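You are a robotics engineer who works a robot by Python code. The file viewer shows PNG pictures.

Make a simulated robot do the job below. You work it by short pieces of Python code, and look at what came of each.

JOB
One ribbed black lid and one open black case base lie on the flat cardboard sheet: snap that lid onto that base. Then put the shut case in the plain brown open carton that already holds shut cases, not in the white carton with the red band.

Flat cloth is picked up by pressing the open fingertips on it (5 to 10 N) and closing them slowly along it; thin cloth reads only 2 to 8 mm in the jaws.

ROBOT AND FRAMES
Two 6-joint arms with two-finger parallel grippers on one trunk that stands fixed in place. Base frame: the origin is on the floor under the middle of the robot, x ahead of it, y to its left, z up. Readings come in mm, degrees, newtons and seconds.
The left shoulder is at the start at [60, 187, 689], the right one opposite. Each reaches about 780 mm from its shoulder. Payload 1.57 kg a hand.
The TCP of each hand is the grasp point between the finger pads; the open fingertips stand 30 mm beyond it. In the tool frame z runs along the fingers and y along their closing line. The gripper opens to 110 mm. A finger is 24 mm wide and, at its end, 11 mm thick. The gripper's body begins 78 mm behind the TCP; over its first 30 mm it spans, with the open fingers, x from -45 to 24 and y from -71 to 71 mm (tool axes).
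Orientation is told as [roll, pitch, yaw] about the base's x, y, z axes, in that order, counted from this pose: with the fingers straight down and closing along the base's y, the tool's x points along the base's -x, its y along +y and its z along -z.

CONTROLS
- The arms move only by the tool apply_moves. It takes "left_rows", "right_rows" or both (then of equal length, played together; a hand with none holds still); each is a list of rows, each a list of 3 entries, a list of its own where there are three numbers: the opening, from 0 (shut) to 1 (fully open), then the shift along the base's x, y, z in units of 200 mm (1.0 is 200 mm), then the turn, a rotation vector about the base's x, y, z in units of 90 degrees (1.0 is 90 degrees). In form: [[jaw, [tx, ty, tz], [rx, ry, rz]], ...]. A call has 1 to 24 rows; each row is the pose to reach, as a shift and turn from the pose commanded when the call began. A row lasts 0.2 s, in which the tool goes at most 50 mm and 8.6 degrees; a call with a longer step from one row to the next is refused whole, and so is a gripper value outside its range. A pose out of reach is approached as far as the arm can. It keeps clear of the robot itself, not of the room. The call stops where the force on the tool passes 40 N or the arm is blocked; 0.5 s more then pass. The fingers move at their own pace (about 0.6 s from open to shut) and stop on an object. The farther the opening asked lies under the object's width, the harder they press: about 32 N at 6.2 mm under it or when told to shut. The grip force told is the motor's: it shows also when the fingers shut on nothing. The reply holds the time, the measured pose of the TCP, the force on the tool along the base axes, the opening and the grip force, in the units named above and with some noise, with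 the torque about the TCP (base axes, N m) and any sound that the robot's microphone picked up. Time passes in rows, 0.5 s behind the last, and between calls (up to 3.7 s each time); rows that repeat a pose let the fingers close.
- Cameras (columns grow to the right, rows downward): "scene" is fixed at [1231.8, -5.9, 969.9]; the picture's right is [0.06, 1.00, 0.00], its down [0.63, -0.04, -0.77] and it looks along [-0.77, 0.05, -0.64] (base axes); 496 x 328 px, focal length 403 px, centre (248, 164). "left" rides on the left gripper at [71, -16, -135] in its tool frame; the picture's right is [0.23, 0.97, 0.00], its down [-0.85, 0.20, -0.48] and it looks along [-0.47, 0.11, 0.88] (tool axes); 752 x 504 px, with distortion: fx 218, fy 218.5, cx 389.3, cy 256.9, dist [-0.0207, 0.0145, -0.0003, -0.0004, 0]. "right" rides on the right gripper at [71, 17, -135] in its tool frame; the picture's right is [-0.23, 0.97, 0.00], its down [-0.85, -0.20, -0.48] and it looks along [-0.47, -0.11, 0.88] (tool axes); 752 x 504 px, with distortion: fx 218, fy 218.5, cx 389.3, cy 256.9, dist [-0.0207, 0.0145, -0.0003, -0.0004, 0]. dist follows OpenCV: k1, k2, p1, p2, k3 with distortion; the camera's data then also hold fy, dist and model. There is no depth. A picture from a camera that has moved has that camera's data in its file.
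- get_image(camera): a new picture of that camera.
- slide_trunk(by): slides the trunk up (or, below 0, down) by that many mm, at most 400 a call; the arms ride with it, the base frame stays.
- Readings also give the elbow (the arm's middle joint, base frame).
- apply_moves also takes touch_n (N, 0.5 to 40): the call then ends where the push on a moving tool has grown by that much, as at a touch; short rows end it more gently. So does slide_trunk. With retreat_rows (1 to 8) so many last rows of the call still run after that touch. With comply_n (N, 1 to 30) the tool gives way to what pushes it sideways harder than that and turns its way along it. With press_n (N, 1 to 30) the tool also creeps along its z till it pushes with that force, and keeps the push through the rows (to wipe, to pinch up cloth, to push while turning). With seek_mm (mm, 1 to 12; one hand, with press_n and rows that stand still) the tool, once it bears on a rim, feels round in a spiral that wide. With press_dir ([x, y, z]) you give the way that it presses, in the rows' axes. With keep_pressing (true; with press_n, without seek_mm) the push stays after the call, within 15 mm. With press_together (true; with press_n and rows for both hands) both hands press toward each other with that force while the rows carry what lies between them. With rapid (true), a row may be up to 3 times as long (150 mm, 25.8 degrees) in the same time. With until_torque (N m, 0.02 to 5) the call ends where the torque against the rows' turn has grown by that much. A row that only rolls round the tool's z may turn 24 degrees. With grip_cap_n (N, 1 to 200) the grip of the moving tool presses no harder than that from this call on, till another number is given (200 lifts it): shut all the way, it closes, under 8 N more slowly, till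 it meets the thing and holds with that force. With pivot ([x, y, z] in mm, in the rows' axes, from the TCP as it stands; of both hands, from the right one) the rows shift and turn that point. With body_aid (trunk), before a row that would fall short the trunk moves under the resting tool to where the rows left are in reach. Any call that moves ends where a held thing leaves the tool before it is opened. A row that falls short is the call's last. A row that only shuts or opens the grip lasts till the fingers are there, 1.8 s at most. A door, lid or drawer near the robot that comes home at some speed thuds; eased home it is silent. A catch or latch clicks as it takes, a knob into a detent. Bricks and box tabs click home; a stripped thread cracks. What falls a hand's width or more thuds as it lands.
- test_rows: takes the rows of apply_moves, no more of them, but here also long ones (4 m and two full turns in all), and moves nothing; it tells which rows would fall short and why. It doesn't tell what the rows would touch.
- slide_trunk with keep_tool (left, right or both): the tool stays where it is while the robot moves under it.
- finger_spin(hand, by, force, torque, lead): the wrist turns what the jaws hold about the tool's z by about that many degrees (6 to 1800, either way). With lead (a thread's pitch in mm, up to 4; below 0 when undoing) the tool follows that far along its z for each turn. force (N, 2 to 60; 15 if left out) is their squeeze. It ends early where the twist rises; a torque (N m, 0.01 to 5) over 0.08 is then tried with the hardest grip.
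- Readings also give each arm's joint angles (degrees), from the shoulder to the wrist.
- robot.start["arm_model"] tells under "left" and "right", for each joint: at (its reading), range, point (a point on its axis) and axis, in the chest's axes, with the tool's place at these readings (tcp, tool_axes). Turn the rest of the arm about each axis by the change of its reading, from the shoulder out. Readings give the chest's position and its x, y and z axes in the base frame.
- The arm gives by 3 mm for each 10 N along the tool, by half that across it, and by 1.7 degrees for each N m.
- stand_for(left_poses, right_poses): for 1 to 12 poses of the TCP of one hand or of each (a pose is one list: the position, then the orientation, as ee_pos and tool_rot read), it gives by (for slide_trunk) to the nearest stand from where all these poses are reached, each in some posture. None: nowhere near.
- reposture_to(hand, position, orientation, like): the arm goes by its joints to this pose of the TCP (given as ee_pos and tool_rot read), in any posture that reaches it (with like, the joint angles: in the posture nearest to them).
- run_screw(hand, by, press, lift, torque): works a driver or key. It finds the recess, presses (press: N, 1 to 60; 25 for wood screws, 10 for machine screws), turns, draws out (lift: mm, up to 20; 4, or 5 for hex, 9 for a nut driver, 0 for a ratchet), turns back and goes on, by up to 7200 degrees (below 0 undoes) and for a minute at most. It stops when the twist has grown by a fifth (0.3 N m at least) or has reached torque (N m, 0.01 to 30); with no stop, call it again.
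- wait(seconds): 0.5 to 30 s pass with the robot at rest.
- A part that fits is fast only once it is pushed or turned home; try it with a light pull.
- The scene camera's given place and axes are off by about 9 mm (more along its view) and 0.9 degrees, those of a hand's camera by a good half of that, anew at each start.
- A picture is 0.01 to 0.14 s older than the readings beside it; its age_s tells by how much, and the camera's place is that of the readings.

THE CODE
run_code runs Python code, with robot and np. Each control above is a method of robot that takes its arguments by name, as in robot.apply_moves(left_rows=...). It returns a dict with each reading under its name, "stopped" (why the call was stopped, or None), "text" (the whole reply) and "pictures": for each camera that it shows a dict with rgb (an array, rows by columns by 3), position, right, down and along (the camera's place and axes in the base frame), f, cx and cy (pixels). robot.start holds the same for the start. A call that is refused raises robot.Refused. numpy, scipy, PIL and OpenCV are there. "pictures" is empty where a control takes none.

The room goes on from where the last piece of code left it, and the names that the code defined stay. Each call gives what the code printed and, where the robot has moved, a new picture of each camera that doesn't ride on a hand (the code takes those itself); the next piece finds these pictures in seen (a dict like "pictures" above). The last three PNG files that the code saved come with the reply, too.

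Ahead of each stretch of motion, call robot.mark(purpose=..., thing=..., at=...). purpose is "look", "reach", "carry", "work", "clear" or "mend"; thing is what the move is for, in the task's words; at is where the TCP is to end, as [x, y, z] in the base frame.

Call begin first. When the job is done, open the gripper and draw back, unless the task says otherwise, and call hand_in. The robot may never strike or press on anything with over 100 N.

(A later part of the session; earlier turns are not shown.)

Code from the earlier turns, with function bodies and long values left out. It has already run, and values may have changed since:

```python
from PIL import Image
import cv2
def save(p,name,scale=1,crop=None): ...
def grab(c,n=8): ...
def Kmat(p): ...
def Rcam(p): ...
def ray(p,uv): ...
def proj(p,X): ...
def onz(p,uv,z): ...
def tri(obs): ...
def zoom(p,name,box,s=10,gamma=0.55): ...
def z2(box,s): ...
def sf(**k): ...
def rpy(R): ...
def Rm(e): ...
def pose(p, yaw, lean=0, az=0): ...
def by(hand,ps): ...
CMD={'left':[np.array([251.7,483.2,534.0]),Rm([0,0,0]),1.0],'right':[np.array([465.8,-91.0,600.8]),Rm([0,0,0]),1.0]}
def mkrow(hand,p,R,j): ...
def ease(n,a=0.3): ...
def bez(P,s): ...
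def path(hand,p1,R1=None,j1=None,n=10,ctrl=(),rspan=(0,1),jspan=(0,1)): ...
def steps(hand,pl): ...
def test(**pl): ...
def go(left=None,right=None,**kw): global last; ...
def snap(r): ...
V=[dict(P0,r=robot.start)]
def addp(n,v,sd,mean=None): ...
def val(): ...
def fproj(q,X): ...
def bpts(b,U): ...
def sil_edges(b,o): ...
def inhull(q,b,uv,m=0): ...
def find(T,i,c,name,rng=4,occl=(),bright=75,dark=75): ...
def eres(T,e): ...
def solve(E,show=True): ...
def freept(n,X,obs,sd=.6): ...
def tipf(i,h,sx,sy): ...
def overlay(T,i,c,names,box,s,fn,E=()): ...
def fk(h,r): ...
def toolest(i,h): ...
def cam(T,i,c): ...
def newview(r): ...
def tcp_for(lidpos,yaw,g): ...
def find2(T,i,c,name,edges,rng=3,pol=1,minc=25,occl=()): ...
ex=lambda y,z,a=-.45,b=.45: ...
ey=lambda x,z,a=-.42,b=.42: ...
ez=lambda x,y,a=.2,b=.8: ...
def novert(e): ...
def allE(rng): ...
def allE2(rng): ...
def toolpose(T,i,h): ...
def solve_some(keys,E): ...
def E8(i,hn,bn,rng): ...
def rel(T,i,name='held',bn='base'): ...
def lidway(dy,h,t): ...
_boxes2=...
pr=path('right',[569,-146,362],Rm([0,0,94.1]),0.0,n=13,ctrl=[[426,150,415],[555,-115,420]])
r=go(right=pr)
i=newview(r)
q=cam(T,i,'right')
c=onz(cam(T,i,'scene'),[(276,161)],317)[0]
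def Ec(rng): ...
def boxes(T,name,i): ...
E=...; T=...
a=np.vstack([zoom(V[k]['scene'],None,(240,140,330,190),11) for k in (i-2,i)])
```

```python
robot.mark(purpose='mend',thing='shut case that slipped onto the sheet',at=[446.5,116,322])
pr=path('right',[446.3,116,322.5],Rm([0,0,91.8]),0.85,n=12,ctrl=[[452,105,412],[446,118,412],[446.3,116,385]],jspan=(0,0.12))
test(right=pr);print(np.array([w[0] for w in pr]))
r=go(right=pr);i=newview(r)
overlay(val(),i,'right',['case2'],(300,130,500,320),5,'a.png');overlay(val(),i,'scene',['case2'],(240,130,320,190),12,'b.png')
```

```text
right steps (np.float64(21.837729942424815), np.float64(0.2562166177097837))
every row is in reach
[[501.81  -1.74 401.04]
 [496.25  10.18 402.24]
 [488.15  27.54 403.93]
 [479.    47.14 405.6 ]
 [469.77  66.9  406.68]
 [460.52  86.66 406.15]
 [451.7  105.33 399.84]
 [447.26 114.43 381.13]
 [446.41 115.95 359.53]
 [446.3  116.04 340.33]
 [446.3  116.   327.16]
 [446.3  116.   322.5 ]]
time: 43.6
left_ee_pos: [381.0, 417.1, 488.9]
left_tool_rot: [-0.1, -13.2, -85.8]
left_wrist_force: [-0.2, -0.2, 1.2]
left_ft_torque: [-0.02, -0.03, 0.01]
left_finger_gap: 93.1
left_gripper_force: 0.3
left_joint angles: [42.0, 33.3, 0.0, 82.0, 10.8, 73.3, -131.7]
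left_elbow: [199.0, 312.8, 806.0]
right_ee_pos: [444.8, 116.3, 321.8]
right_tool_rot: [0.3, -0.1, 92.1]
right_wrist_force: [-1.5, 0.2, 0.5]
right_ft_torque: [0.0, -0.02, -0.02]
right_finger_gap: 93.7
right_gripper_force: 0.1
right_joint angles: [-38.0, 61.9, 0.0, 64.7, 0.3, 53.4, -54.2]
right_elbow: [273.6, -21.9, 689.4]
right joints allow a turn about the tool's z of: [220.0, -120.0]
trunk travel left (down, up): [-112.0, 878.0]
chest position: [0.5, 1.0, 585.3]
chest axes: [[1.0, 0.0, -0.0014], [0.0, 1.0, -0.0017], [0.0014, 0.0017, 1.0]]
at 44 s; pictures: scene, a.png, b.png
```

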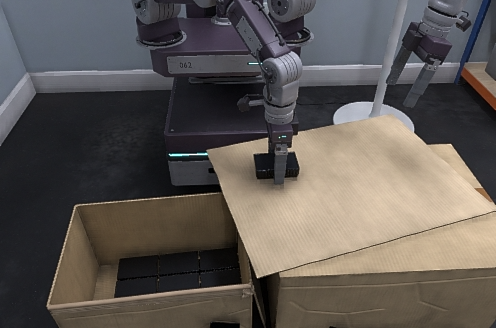

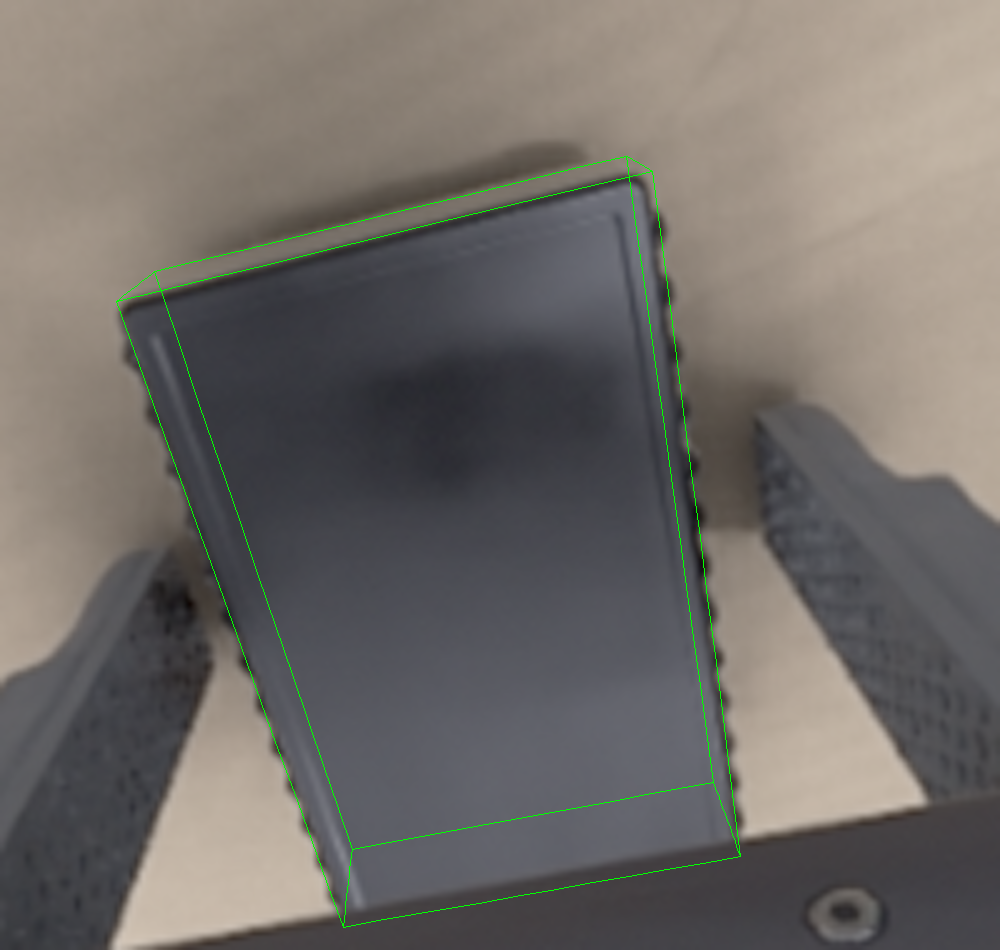

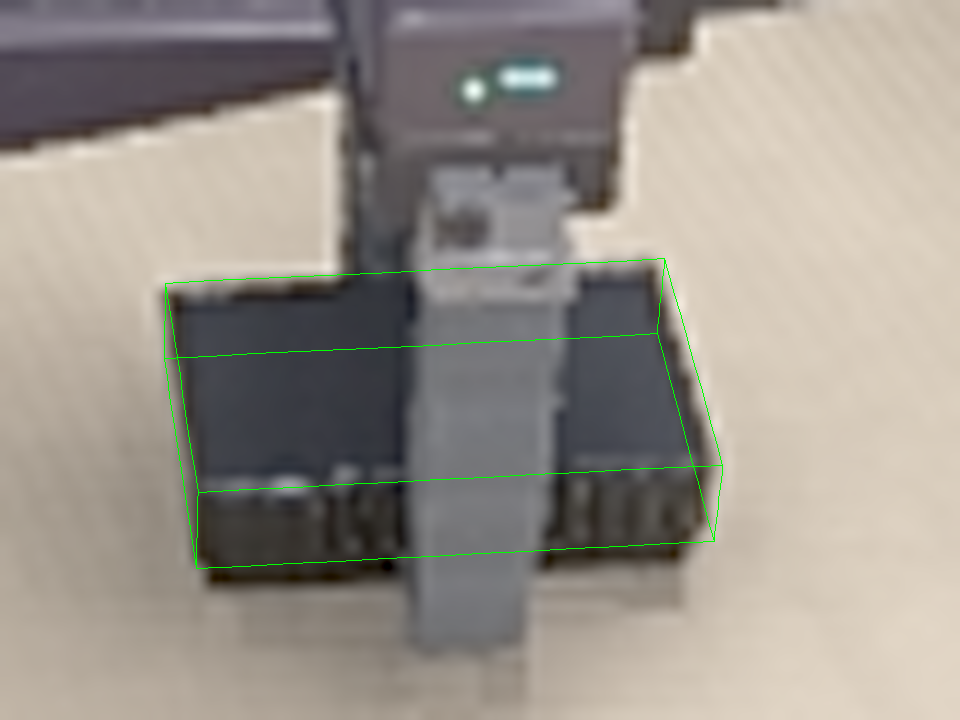

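```python
r=go(right=[(CMD['right'][0],CMD['right'][1],0.0)]);i0=newview(r)
robot.mark(purpose='carry',thing='shut case into the plain brown carton',at=[567,-148,69])
p0=CMD['right'][0]
r=go(right=path('right',p0+[5,-10,28],None,0.0,n=5,ctrl=[p0+[0,0,20]]));i=newview(r)
a=np.hstack([zoom(V[k]['right'],None,(300,130,480,320),4) for k in (i0,i)]);Image.fromarray(a).save('a.png')
zoom(V[i]['scene'],'b.png',(230,120,330,200),10)
```

```text
time: 44.7
left_ee_pos: [381.0, 417.1, 488.9]
left_tool_rot: [-0.1, -13.2, -85.8]
left_wrist_force: [0.4, 0.0, -1.0]
left_mean force: [0.04, -0.11, -0.12]
left_ft_torque: [0.02, -0.02, 0.01]
left_finger_gap: 93.1
left_gripper_force: 0.0
left_joint angles: [42.0, 33.3, 0.0, 82.0, 10.8, 73.3, -131.7]
left_elbow: [199.0, 312.8, 806.0]
right_ee_pos: [444.9, 116.3, 321.8]
right_tool_rot: [0.0, 0.1, 91.6]
right_wrist_force: [-0.2, -0.2, -0.5]
right_mean force: [0.02, -0.04, 0.21]
right_ft_torque: [0.01, 0.02, 0.01]
right_finger_gap: 69.5
right_gripper_force: 31.7
right_joint angles: [-38.2, 61.9, 0.0, 64.8, -0.1, 53.2, -53.4]
right_elbow: [269.9, -22.4, 690.9]
right joints allow a turn about the tool's z of: [220.0, -120.0]
trunk travel left (down, up): [-112.0, 878.0]
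chest position: [0.5, 1.0, 585.3]
chest axes: [[1.0, 0.0, -0.0014], [0.0, 1.0, -0.0017], [0.0014, 0.0017, 1.0]]
time: 46.1
left_ee_pos: [381.0, 417.1, 488.9]
left_tool_rot: [-0.1, -13.2, -85.8]
left_wrist_force: [-0.2, -0.8, -0.1]
left_ft_torque: [0.0, -0.02, 0.02]
left_finger_gap: 93.1
left_gripper_force: 0.1
left_joint angles: [42.0, 33.3, 0.0, 82.0, 10.8, 73.3, -131.7]
left_elbow: [199.0, 312.8, 806.0]
right_ee_pos: [451.2, 106.5, 352.4]
right_tool_rot: [0.0, 0.1, 91.7]
right_wrist_force: [0.2, -0.7, 0.2]
right_ft_torque: [0.02, 0.02, 0.03]
right_finger_gap: 69.5
right_gripper_force: 32.2
right_joint angles: [-36.9, 58.0, 0.0, 65.8, -0.1, 56.2, -54.7]
right_elbow: [270.6, -31.2, 709.8]
right joints allow a turn about the tool's z of: [220.0, -110.0]
trunk travel left (down, up): [-112.0, 878.0]
chest position: [0.5, 0.9, 585.3]
chest axes: [[1.0, 0.0, -0.0014], [0.0, 1.0, -0.0016], [0.0014, 0.0016, 1.0]]
at 46 s; pictures: scene, a.png, b.png
```

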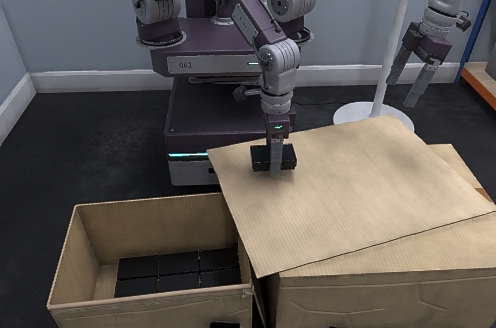

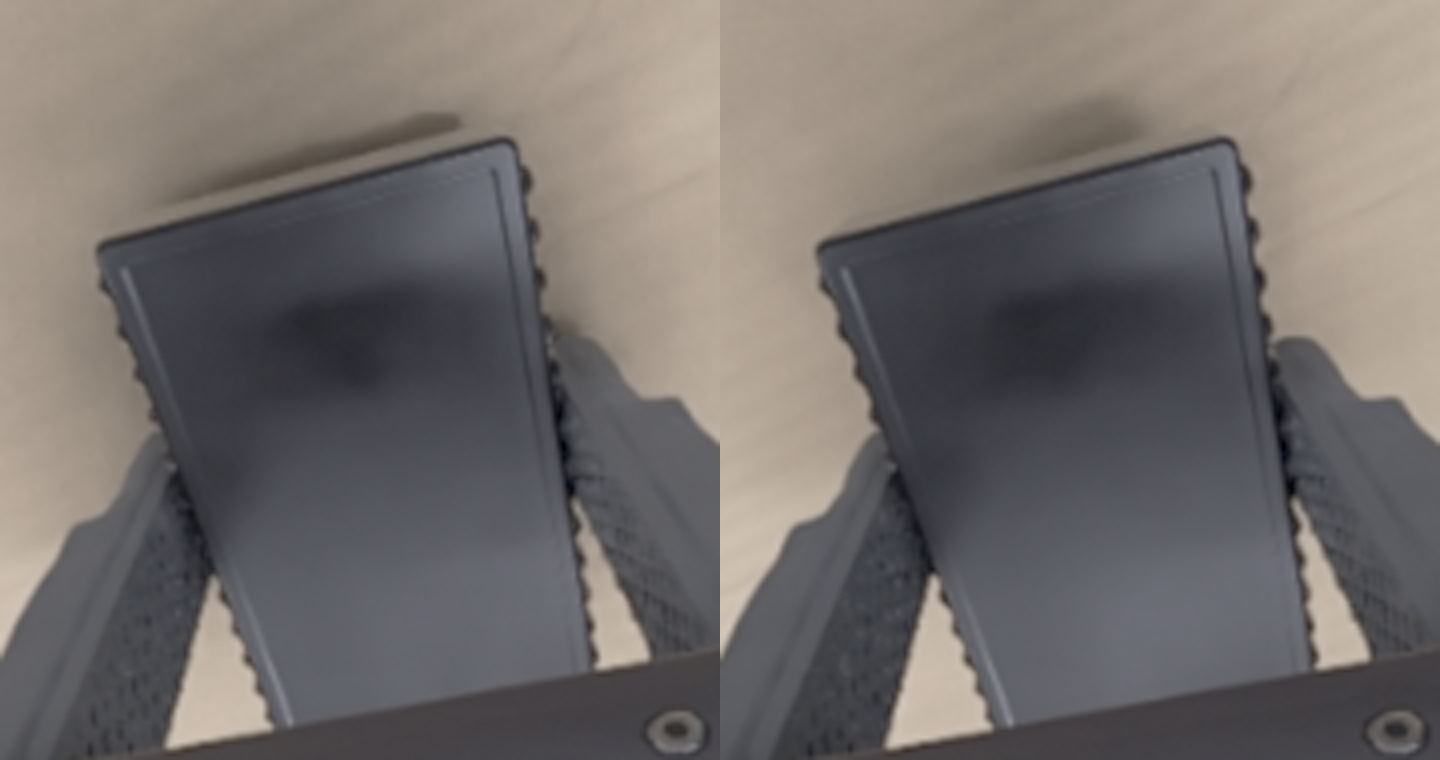

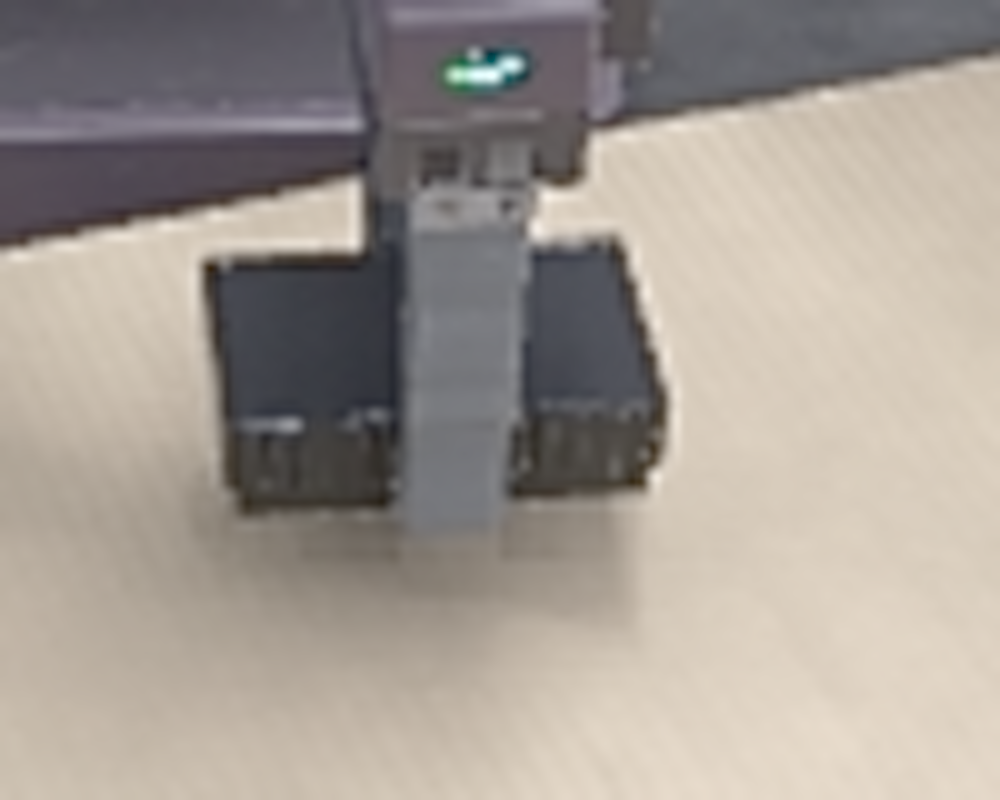

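```python
pr=path('right',[567,-148,315],Rm([0,0,94.1]),0.0,n=15,ctrl=[[490,20,372],[567,-148,385]])
test(right=pr);print(np.array([w[0] for w in pr]))
r=go(right=pr);i=newview(r)
def marks(i,c,s,fn,box=None):
    T=val();q=cam(T,i,c);box=box or (0,0,q['rgb'].shape[1],q['rgb'].shape[0]);a=zoom(q,None,box,s).copy()
    for X in [T['cs1'],T['cs2'],T['ca1'],T['ca2'],[494,-200,243],[481,-28,243],[643,-301,34],[634,-197,34],[626,-88,34],T['shA'],T['shB']]:
        if (X-q['position'])@q['along']>20: cv2.circle(a,tuple(int(v) for v in np.clip((fproj(q,X)[0]-box[:2])*s,-1e4,1e4)),4,(255,0,0),1)
    Image.fromarray(a).save(fn)
marks(i,'right',2,'a.png')
```

```text
right steps (np.float64(25.87685328904064), np.float64(0.19608554129025463))
every row is in reach
[[ 453.1   101.99  351.48]
 [ 458.3    90.47  354.09]
 [ 466.31   72.77  357.59]
 [ 476.19   50.96  361.16]
 [ 486.8    27.62  364.14]
 [ 497.48    4.15  366.25]
 [ 508.2   -19.37  367.42]
 [ 518.94  -42.92  367.47]
 [ 529.68  -66.42  366.09]
 [ 540.34  -89.75  362.77]
 [ 550.74 -112.49  356.48]
 [ 559.76 -132.19  345.91]
 [ 565.29 -144.27  331.6 ]
 [ 566.89 -147.77  319.43]
 [ 567.   -148.    315.  ]]
time: 49.4
left_ee_pos: [381.0, 417.0, 489.0]
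left_tool_rot: [-0.1, -13.2, -85.8]
left_wrist_force: [-0.7, 0.1, 0.3]
left_ft_torque: [0.01, 0.04, 0.03]
left_finger_gap: 93.1
left_gripper_force: 0.0
left_joint angles: [42.1, 33.3, 0.0, 82.0, 10.8, 73.3, -131.8]
left_elbow: [199.0, 312.8, 806.0]
right_ee_pos: [565.6, -148.8, 314.6]
right_tool_rot: [0.0, 0.0, 94.1]
right_wrist_force: [0.1, 0.8, -1.6]
right_ft_torque: [0.0, 0.0, -0.02]
right_finger_gap: 69.5
right_gripper_force: 31.5
right_joint angles: [-4.4, 67.0, 0.0, 55.4, 0.0, 57.5, -89.6]
right_elbow: [336.7, -163.5, 665.2]
right joints allow a turn about the tool's z of: [260.0, -80.0]
trunk travel left (down, up): [-112.0, 878.0]
chest position: [0.8, 0.5, 585.3]
chest axes: [[1.0, 0.0, -0.0018], [0.0, 1.0, -0.0009], [0.0018, 0.0009, 1.0]]
at 49 s; pictures: scene, a.png
```

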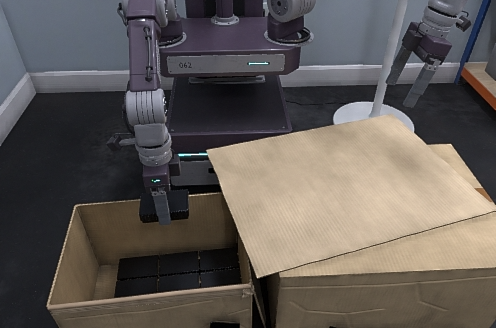

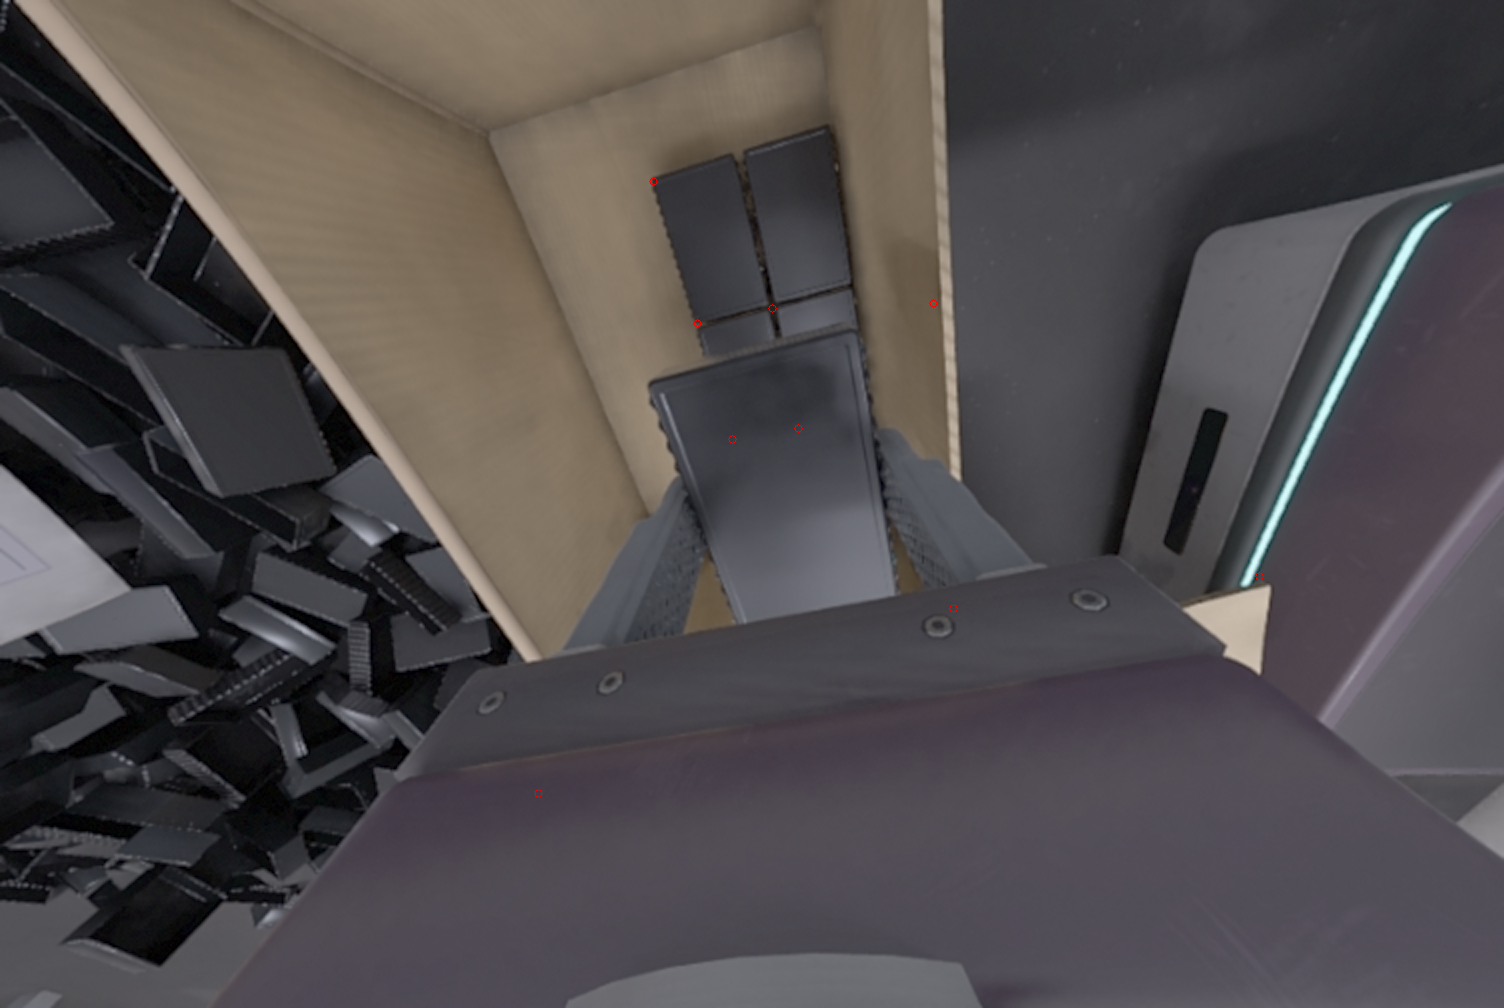

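```python
r=robot.slide_trunk(by=-111);print(r['text'])
for h in CMD: CMD[h][0]=CMD[h][0]+[0,0,-111]
i=newview(r);marks(i,'right',2,'a.png')
T=val()
pr=path('right',[567,-148,78],None,0.0,n=9);test(right=pr)
test(right=[(np.array([567,-148,z]),CMD['right'][1],0) for z in (70,65,60,55)])
print(CMD['right'][0])
```

```text
time: 51.4
left_ee_pos: [380.0, 417.3, 378.8]
left_tool_rot: [-0.1, -13.2, -85.8]
left_wrist_force: [-0.6, 0.5, -0.5]
left_ft_torque: [0.01, -0.02, 0.01]
left_finger_gap: 93.1
left_gripper_force: 0.0
left_joint angles: [42.1, 33.3, 0.0, 81.9, 10.8, 73.4, -131.8]
left_elbow: [198.5, 309.0, 692.2]
right_ee_pos: [563.8, -147.2, 204.9]
right_tool_rot: [0.1, 0.0, 94.1]
right_wrist_force: [-0.2, 0.4, -0.9]
right_ft_torque: [0.02, -0.03, 0.0]
right_finger_gap: 69.5
right_gripper_force: 32.2
right_joint angles: [-4.4, 66.9, 0.0, 55.7, 0.0, 57.4, -89.7]
right_elbow: [335.0, -165.5, 553.1]
trunk travel left (down, up): [-1.0, 989.0]
chest position: [0.1, 0.1, 472.5]
chest axes: [[1.0, 0.0, -0.0019], [0.0, 1.0, -0.0009], [0.0019, 0.0009, 1.0]]
right steps (np.float64(17.903462465631947), np.float64(0.0))
every row is in reach
right steps (np.float64(134.0), np.float64(0.0))
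every row is in reach
[ 567. -148.  204.]
at 51 s; pictures: scene, a.png
```

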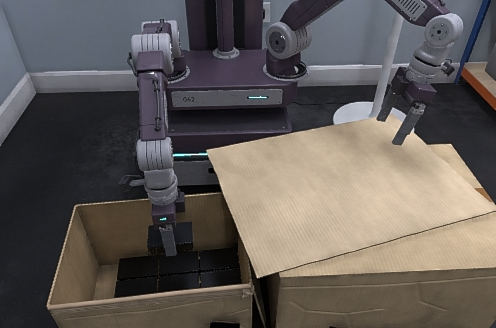

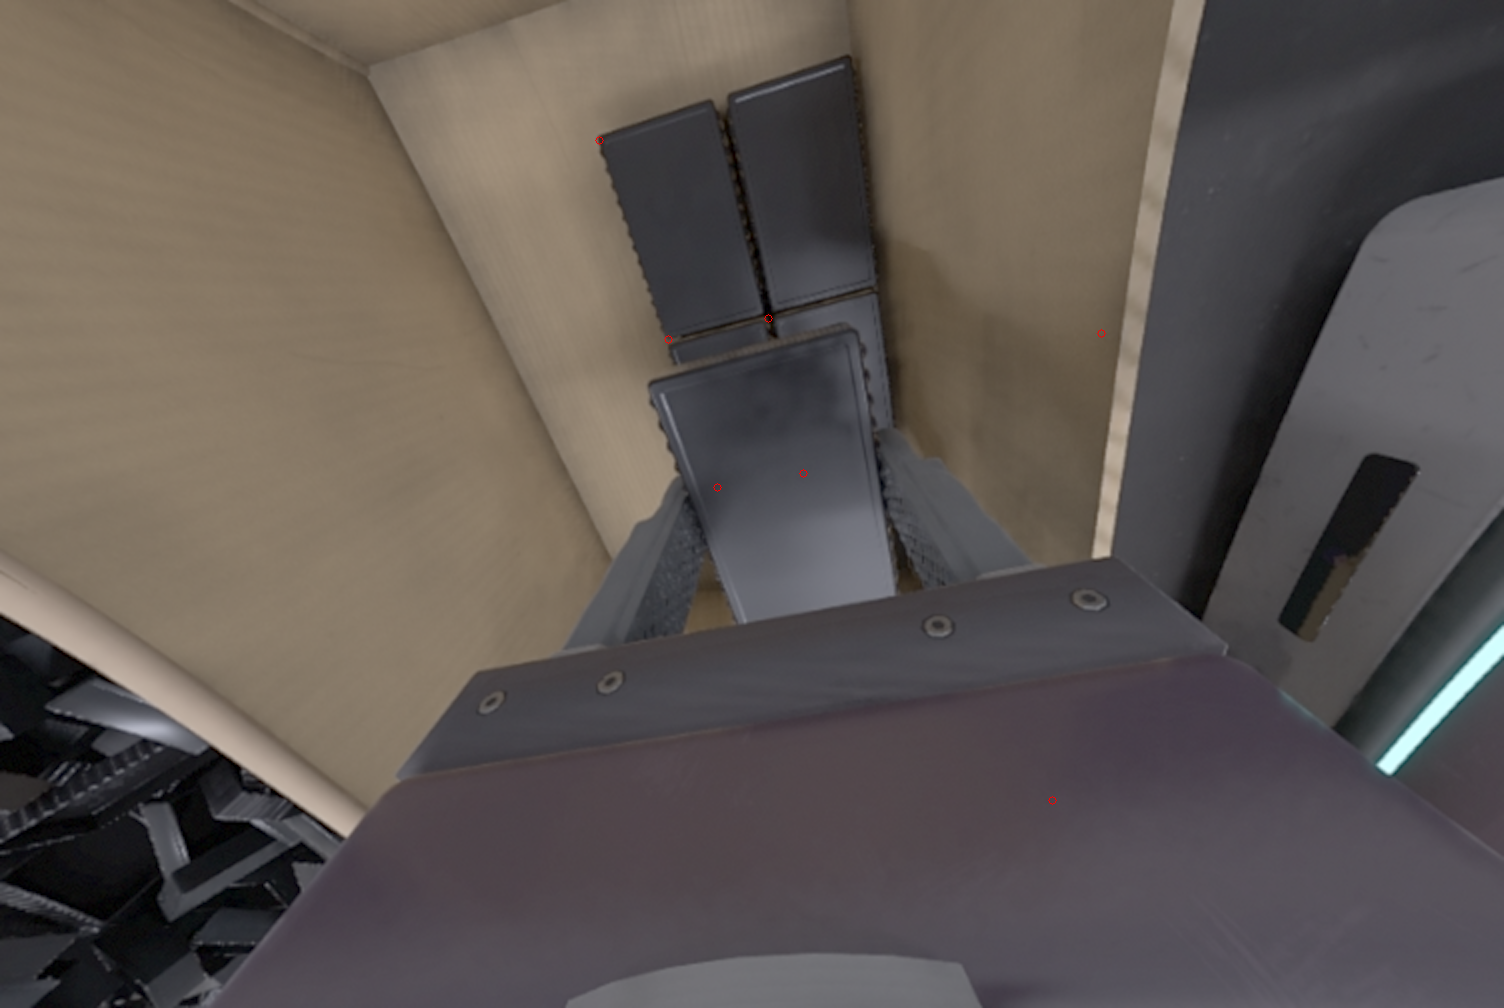

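```python
r=go(right=path('right',[567.5,-148,76],None,0.0,n=9))
if not r['stopped']:
    p0,R0,_=CMD['right']
    r=go(right=[(p0+[0,0,-dz],R0,0.0) for dz in (2,4,6,7.5,9,10.5,12,13.5,15)],touch_n=3)
i=newview(r);marks(i,'right',2,'a.png');zoom(V[i]['scene'],'b.png',(40,150,280,328),5)
```

```text
time: 53.5
left_ee_pos: [380.0, 417.3, 378.4]
left_tool_rot: [-0.1, -13.2, -85.8]
left_wrist_force: [0.8, -0.1, 0.4]
left_ft_torque: [-0.02, -0.02, 0.01]
left_finger_gap: 93.1
left_gripper_force: 0.1
left_joint angles: [42.1, 33.3, 0.0, 81.9, 10.8, 73.3, -131.8]
left_elbow: [198.5, 309.0, 692.2]
right_ee_pos: [565.0, -148.2, 73.8]
right_tool_rot: [0.1, 0.0, 94.1]
right_wrist_force: [0.6, 0.3, -0.7]
right_ft_torque: [-0.02, 0.02, 0.02]
right_finger_gap: 69.5
right_gripper_force: 31.8
right_joint angles: [-4.3, 89.4, 0.0, 37.7, 0.0, 52.9, -89.7]
right_elbow: [344.2, -165.4, 447.1]
right joints allow a turn about the tool's z of: [260.0, -80.0]
trunk travel left (down, up): [-1.0, 989.0]
chest position: [0.1, 0.1, 472.5]
chest axes: [[1.0, 0.0, -0.0019], [0.0, 1.0, -0.0009], [0.0019, 0.0009, 1.0]]
time: 55.3
left_ee_pos: [380.0, 417.3, 378.3]
left_tool_rot: [-0.1, -13.2, -85.8]
left_wrist_force: [-0.1, 0.2, -0.3]
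left_ft_torque: [0.0, -0.01, -0.01]
left_finger_gap: 93.1
left_gripper_force: 0.0
left_joint angles: [42.1, 33.4, 0.0, 81.9, 10.8, 73.3, -131.8]
left_elbow: [198.5, 309.0, 692.2]
right_ee_pos: [566.1, -147.6, 68.4]
right_tool_rot: [0.0, 0.0, 94.1]
right_wrist_force: [0.4, -0.8, 0.4]
right_ft_torque: [0.0, -0.02, 0.0]
right_finger_gap: 69.5
right_gripper_force: 32.1
right_joint angles: [-4.4, 91.1, 0.0, 35.6, 0.0, 53.3, -89.7]
right_elbow: [343.2, -165.8, 433.0]
right joints allow a turn about the tool's z of: [260.0, -80.0]
trunk travel left (down, up): [-2.0, 988.0]
chest position: [0.0, 0.1, 472.4]
chest axes: [[1.0, 0.0, -0.0018], [0.0, 1.0, -0.0009], [0.0018, 0.0009, 1.0]]
stopped in row 6 (right hand): the force on the tool changed by as much as was asked; the commanded pose now lies on the row's line, as far along as the tool got
at 56 s; pictures: scene, a.png, b.png
```

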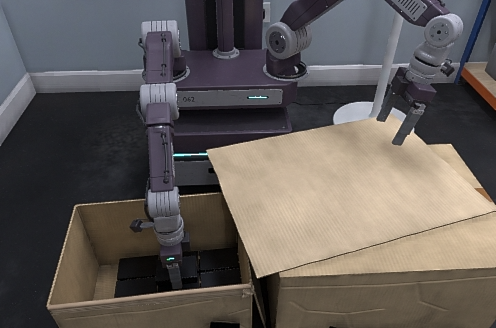

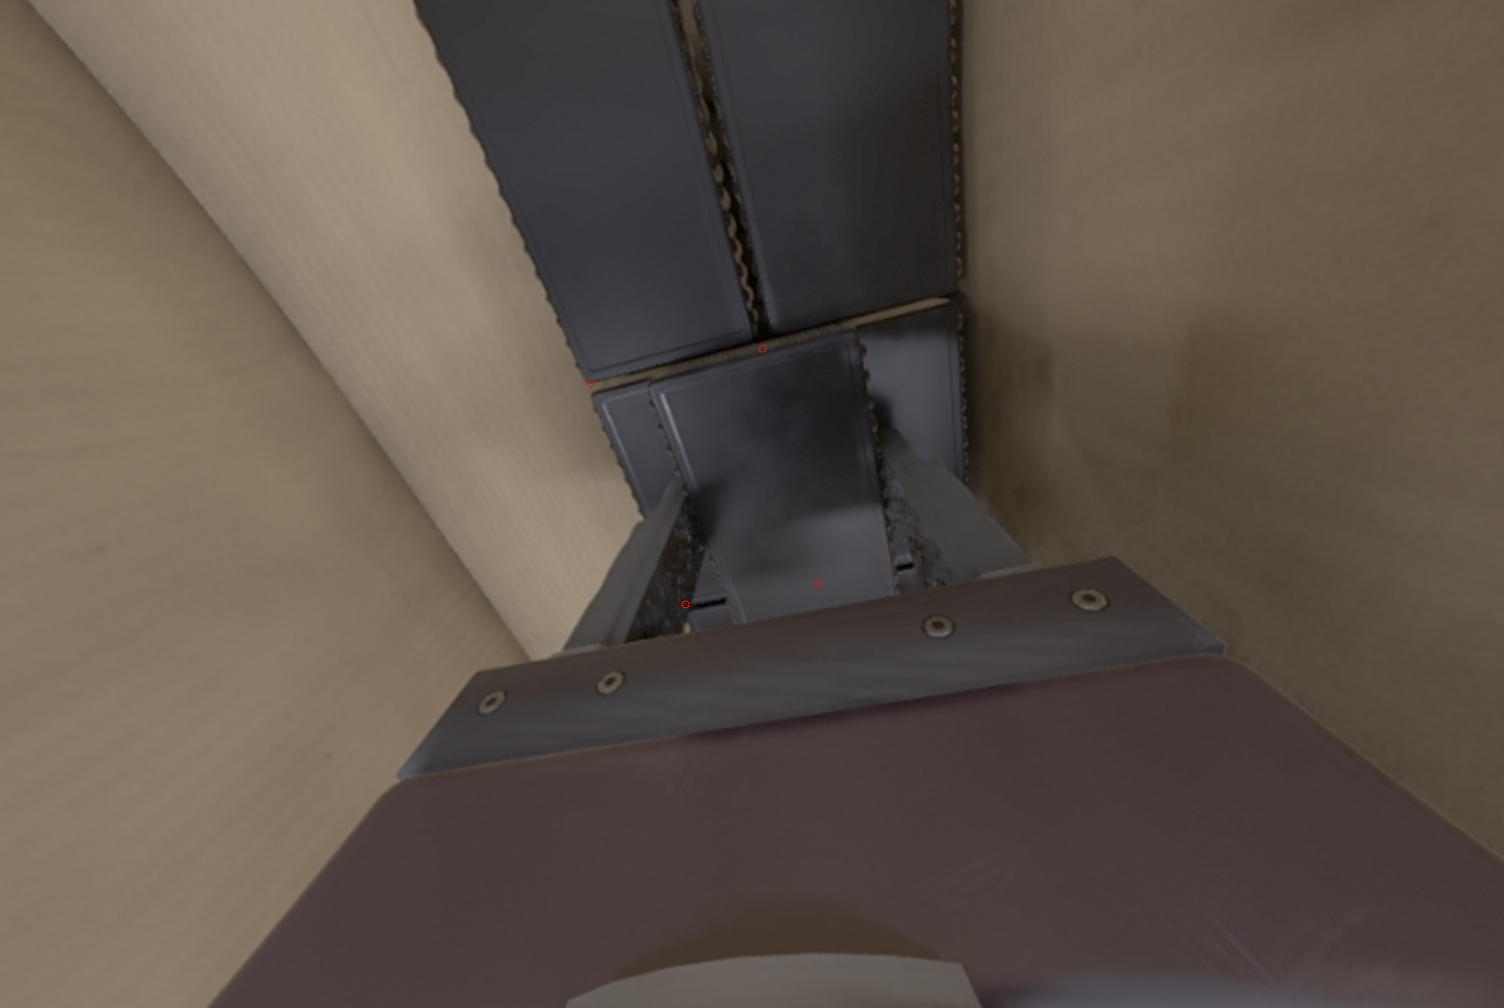

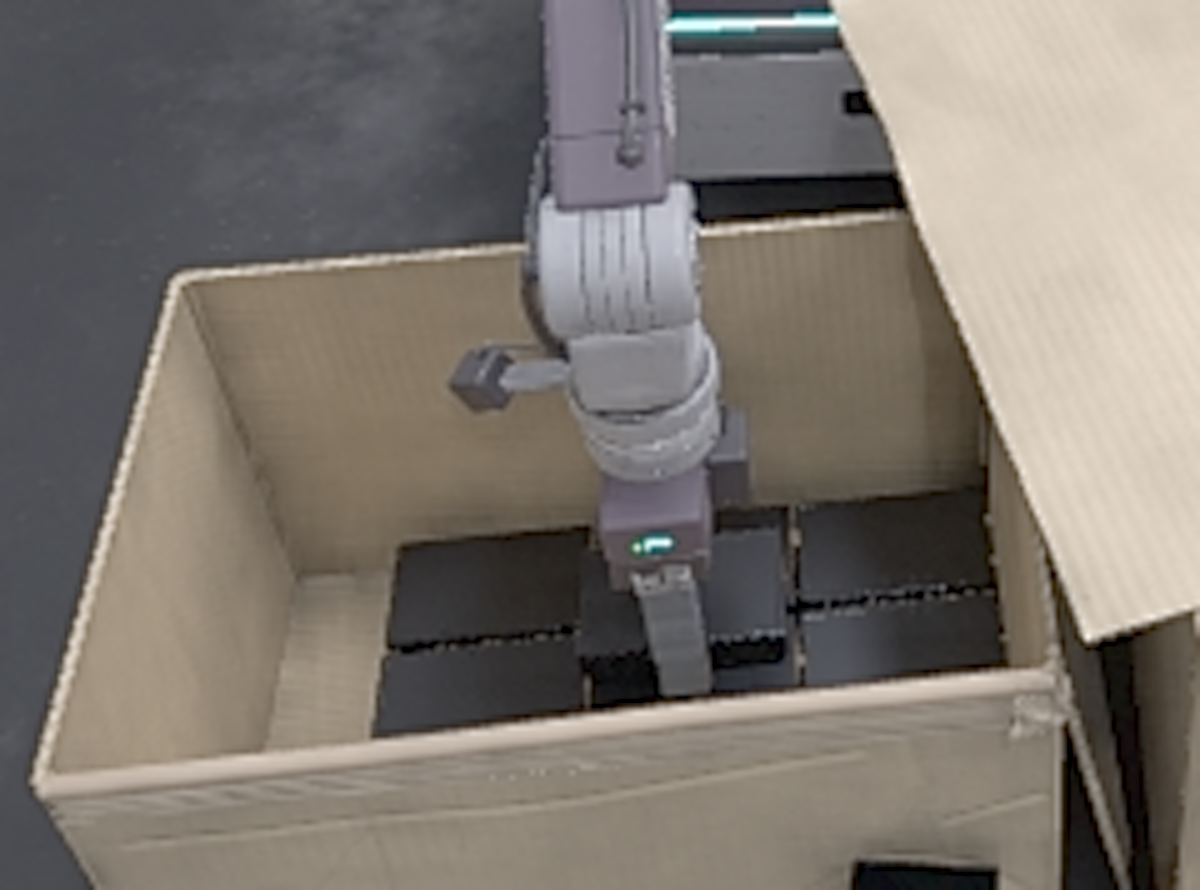

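```python
robot.mark(purpose='clear',thing='shut case in the plain brown carton',at=[545,-148,370])
p0,R0,_=CMD['right']
r=go(right=[(p0,R0,0.8)])
if r['right_finger_gap']>82:
    pr=path('right',[545,-148,370],None,1.0,n=12,ctrl=[p0+[0,0,120],p0+[2,0,230],p0+[2,0,280]],jspan=(0.75,0.95))
    test(right=pr);print(np.array([w[0] for w in pr]))
    r=go(right=pr)
i=newview(r);zoom(V[i]['right'],'a.png',(230,60,530,320),4);zoom(V[i]['scene'],'b.png',(40,150,280,328),5)
```

```text
time: 56.1
left_ee_pos: [380.0, 417.3, 378.3]
left_tool_rot: [-0.1, -13.2, -85.8]
left_wrist_force: [-1.2, -0.1, -0.7]
left_mean force: [0.27, -0.08, -0.34]
left_ft_torque: [-0.01, 0.0, -0.01]
left_finger_gap: 93.1
left_gripper_force: 0.0
left_joint angles: [42.1, 33.4, 0.0, 81.9, 10.8, 73.3, -131.8]
left_elbow: [198.5, 309.0, 692.2]
right_ee_pos: [566.4, -147.5, 68.5]
right_tool_rot: [0.1, 0.1, 94.1]
right_wrist_force: [0.1, 0.6, 0.6]
right_mean force: [0.26, 0.17, -0.05]
right_ft_torque: [0.0, -0.03, 0.01]
right_finger_gap: 88.4
right_gripper_force: 0.1
right_joint angles: [-4.4, 91.3, 0.0, 35.1, 0.0, 53.6, -89.6]
right_elbow: [343.2, -164.4, 432.4]
right joints allow a turn about the tool's z of: [260.0, -80.0]
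trunk travel left (down, up): [-2.0, 988.0]
chest position: [0.0, 0.1, 472.5]
chest axes: [[1.0, 0.0, -0.0018], [0.0, 1.0, -0.0009], [0.0018, 0.0009, 1.0]]
right steps (np.float64(32.606679089280476), np.float64(0.0))
every row is in reach
[[ 566.1  -147.6    75.44]
 [ 566.13 -147.6    95.17]
 [ 566.24 -147.6   123.88]
 [ 566.4  -147.6   156.27]
 [ 566.56 -147.6   188.88]
 [ 566.63 -147.61  221.48]
 [ 566.42 -147.62  254.09]
 [ 565.58 -147.64  286.68]
 [ 563.27 -147.68  318.97]
 [ 557.98 -147.77  347.12]
 [ 549.61 -147.92  364.8 ]
 [ 545.   -148.    370.  ]]
time: 59.0
left_ee_pos: [380.0, 417.3, 378.3]
left_tool_rot: [-0.1, -13.2, -85.8]
left_wrist_force: [-0.1, -0.1, -0.5]
left_ft_torque: [0.01, -0.01, -0.05]
left_finger_gap: 93.1
left_gripper_force: 0.0
left_joint angles: [42.1, 33.4, 0.0, 81.9, 10.8, 73.3, -131.8]
left_elbow: [198.5, 309.0, 692.2]
right_ee_pos: [544.6, -149.5, 367.6]
right_tool_rot: [0.1, 0.1, 94.0]
right_wrist_force: [-1.1, -0.4, 0.5]
right_ft_torque: [0.05, -0.02, 0.0]
right_finger_gap: 109.8
right_gripper_force: 0.0
right_joint angles: [-4.5, 47.7, 0.0, 56.4, -0.1, 75.9, -89.5]
right_elbow: [290.3, -165.9, 643.3]
right joints allow a turn about the tool's z of: [260.0, -80.0]
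trunk travel left (down, up): [-2.0, 988.0]
chest position: [0.0, 0.1, 472.5]
chest axes: [[1.0, 0.0, -0.0016], [0.0, 1.0, -0.0009], [0.0016, 0.0009, 1.0]]
at 59 s; pictures: scene, a.png, b.png
```

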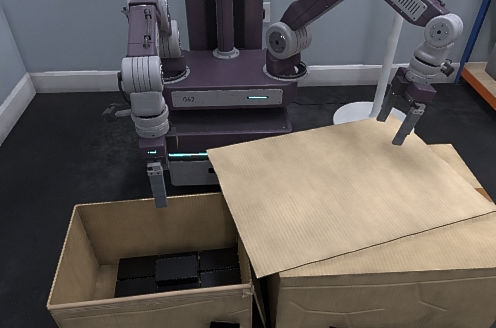

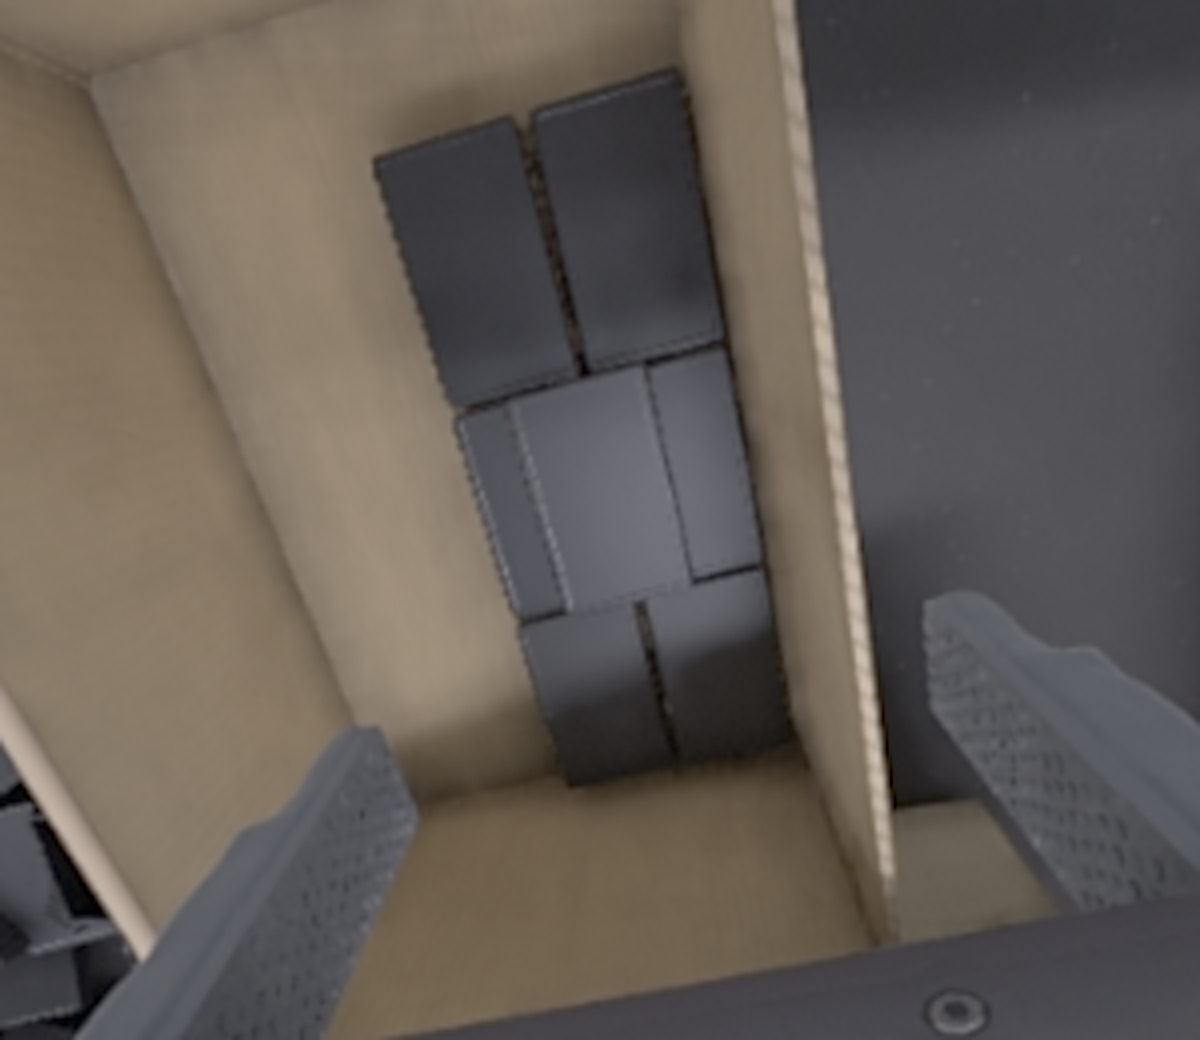

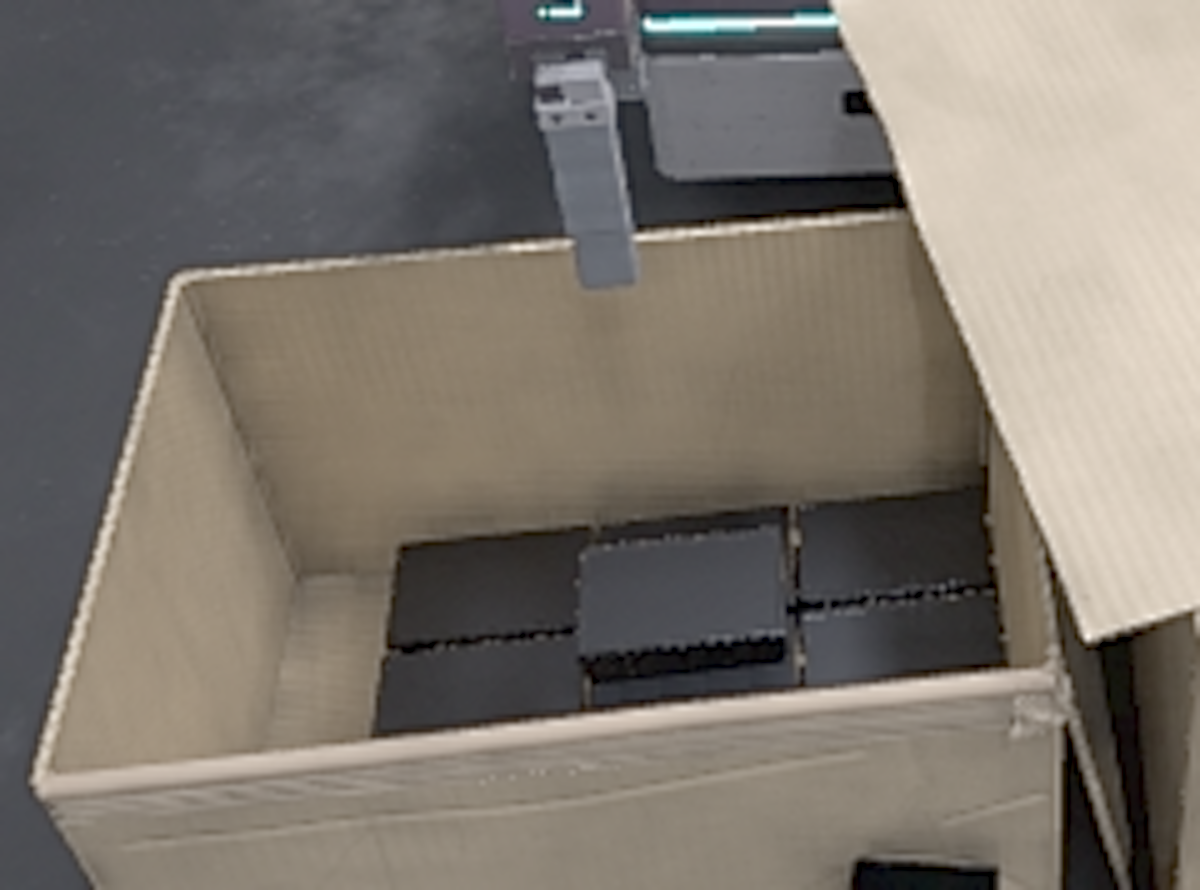

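Request:
hand_in()

```text
Handed in.
```

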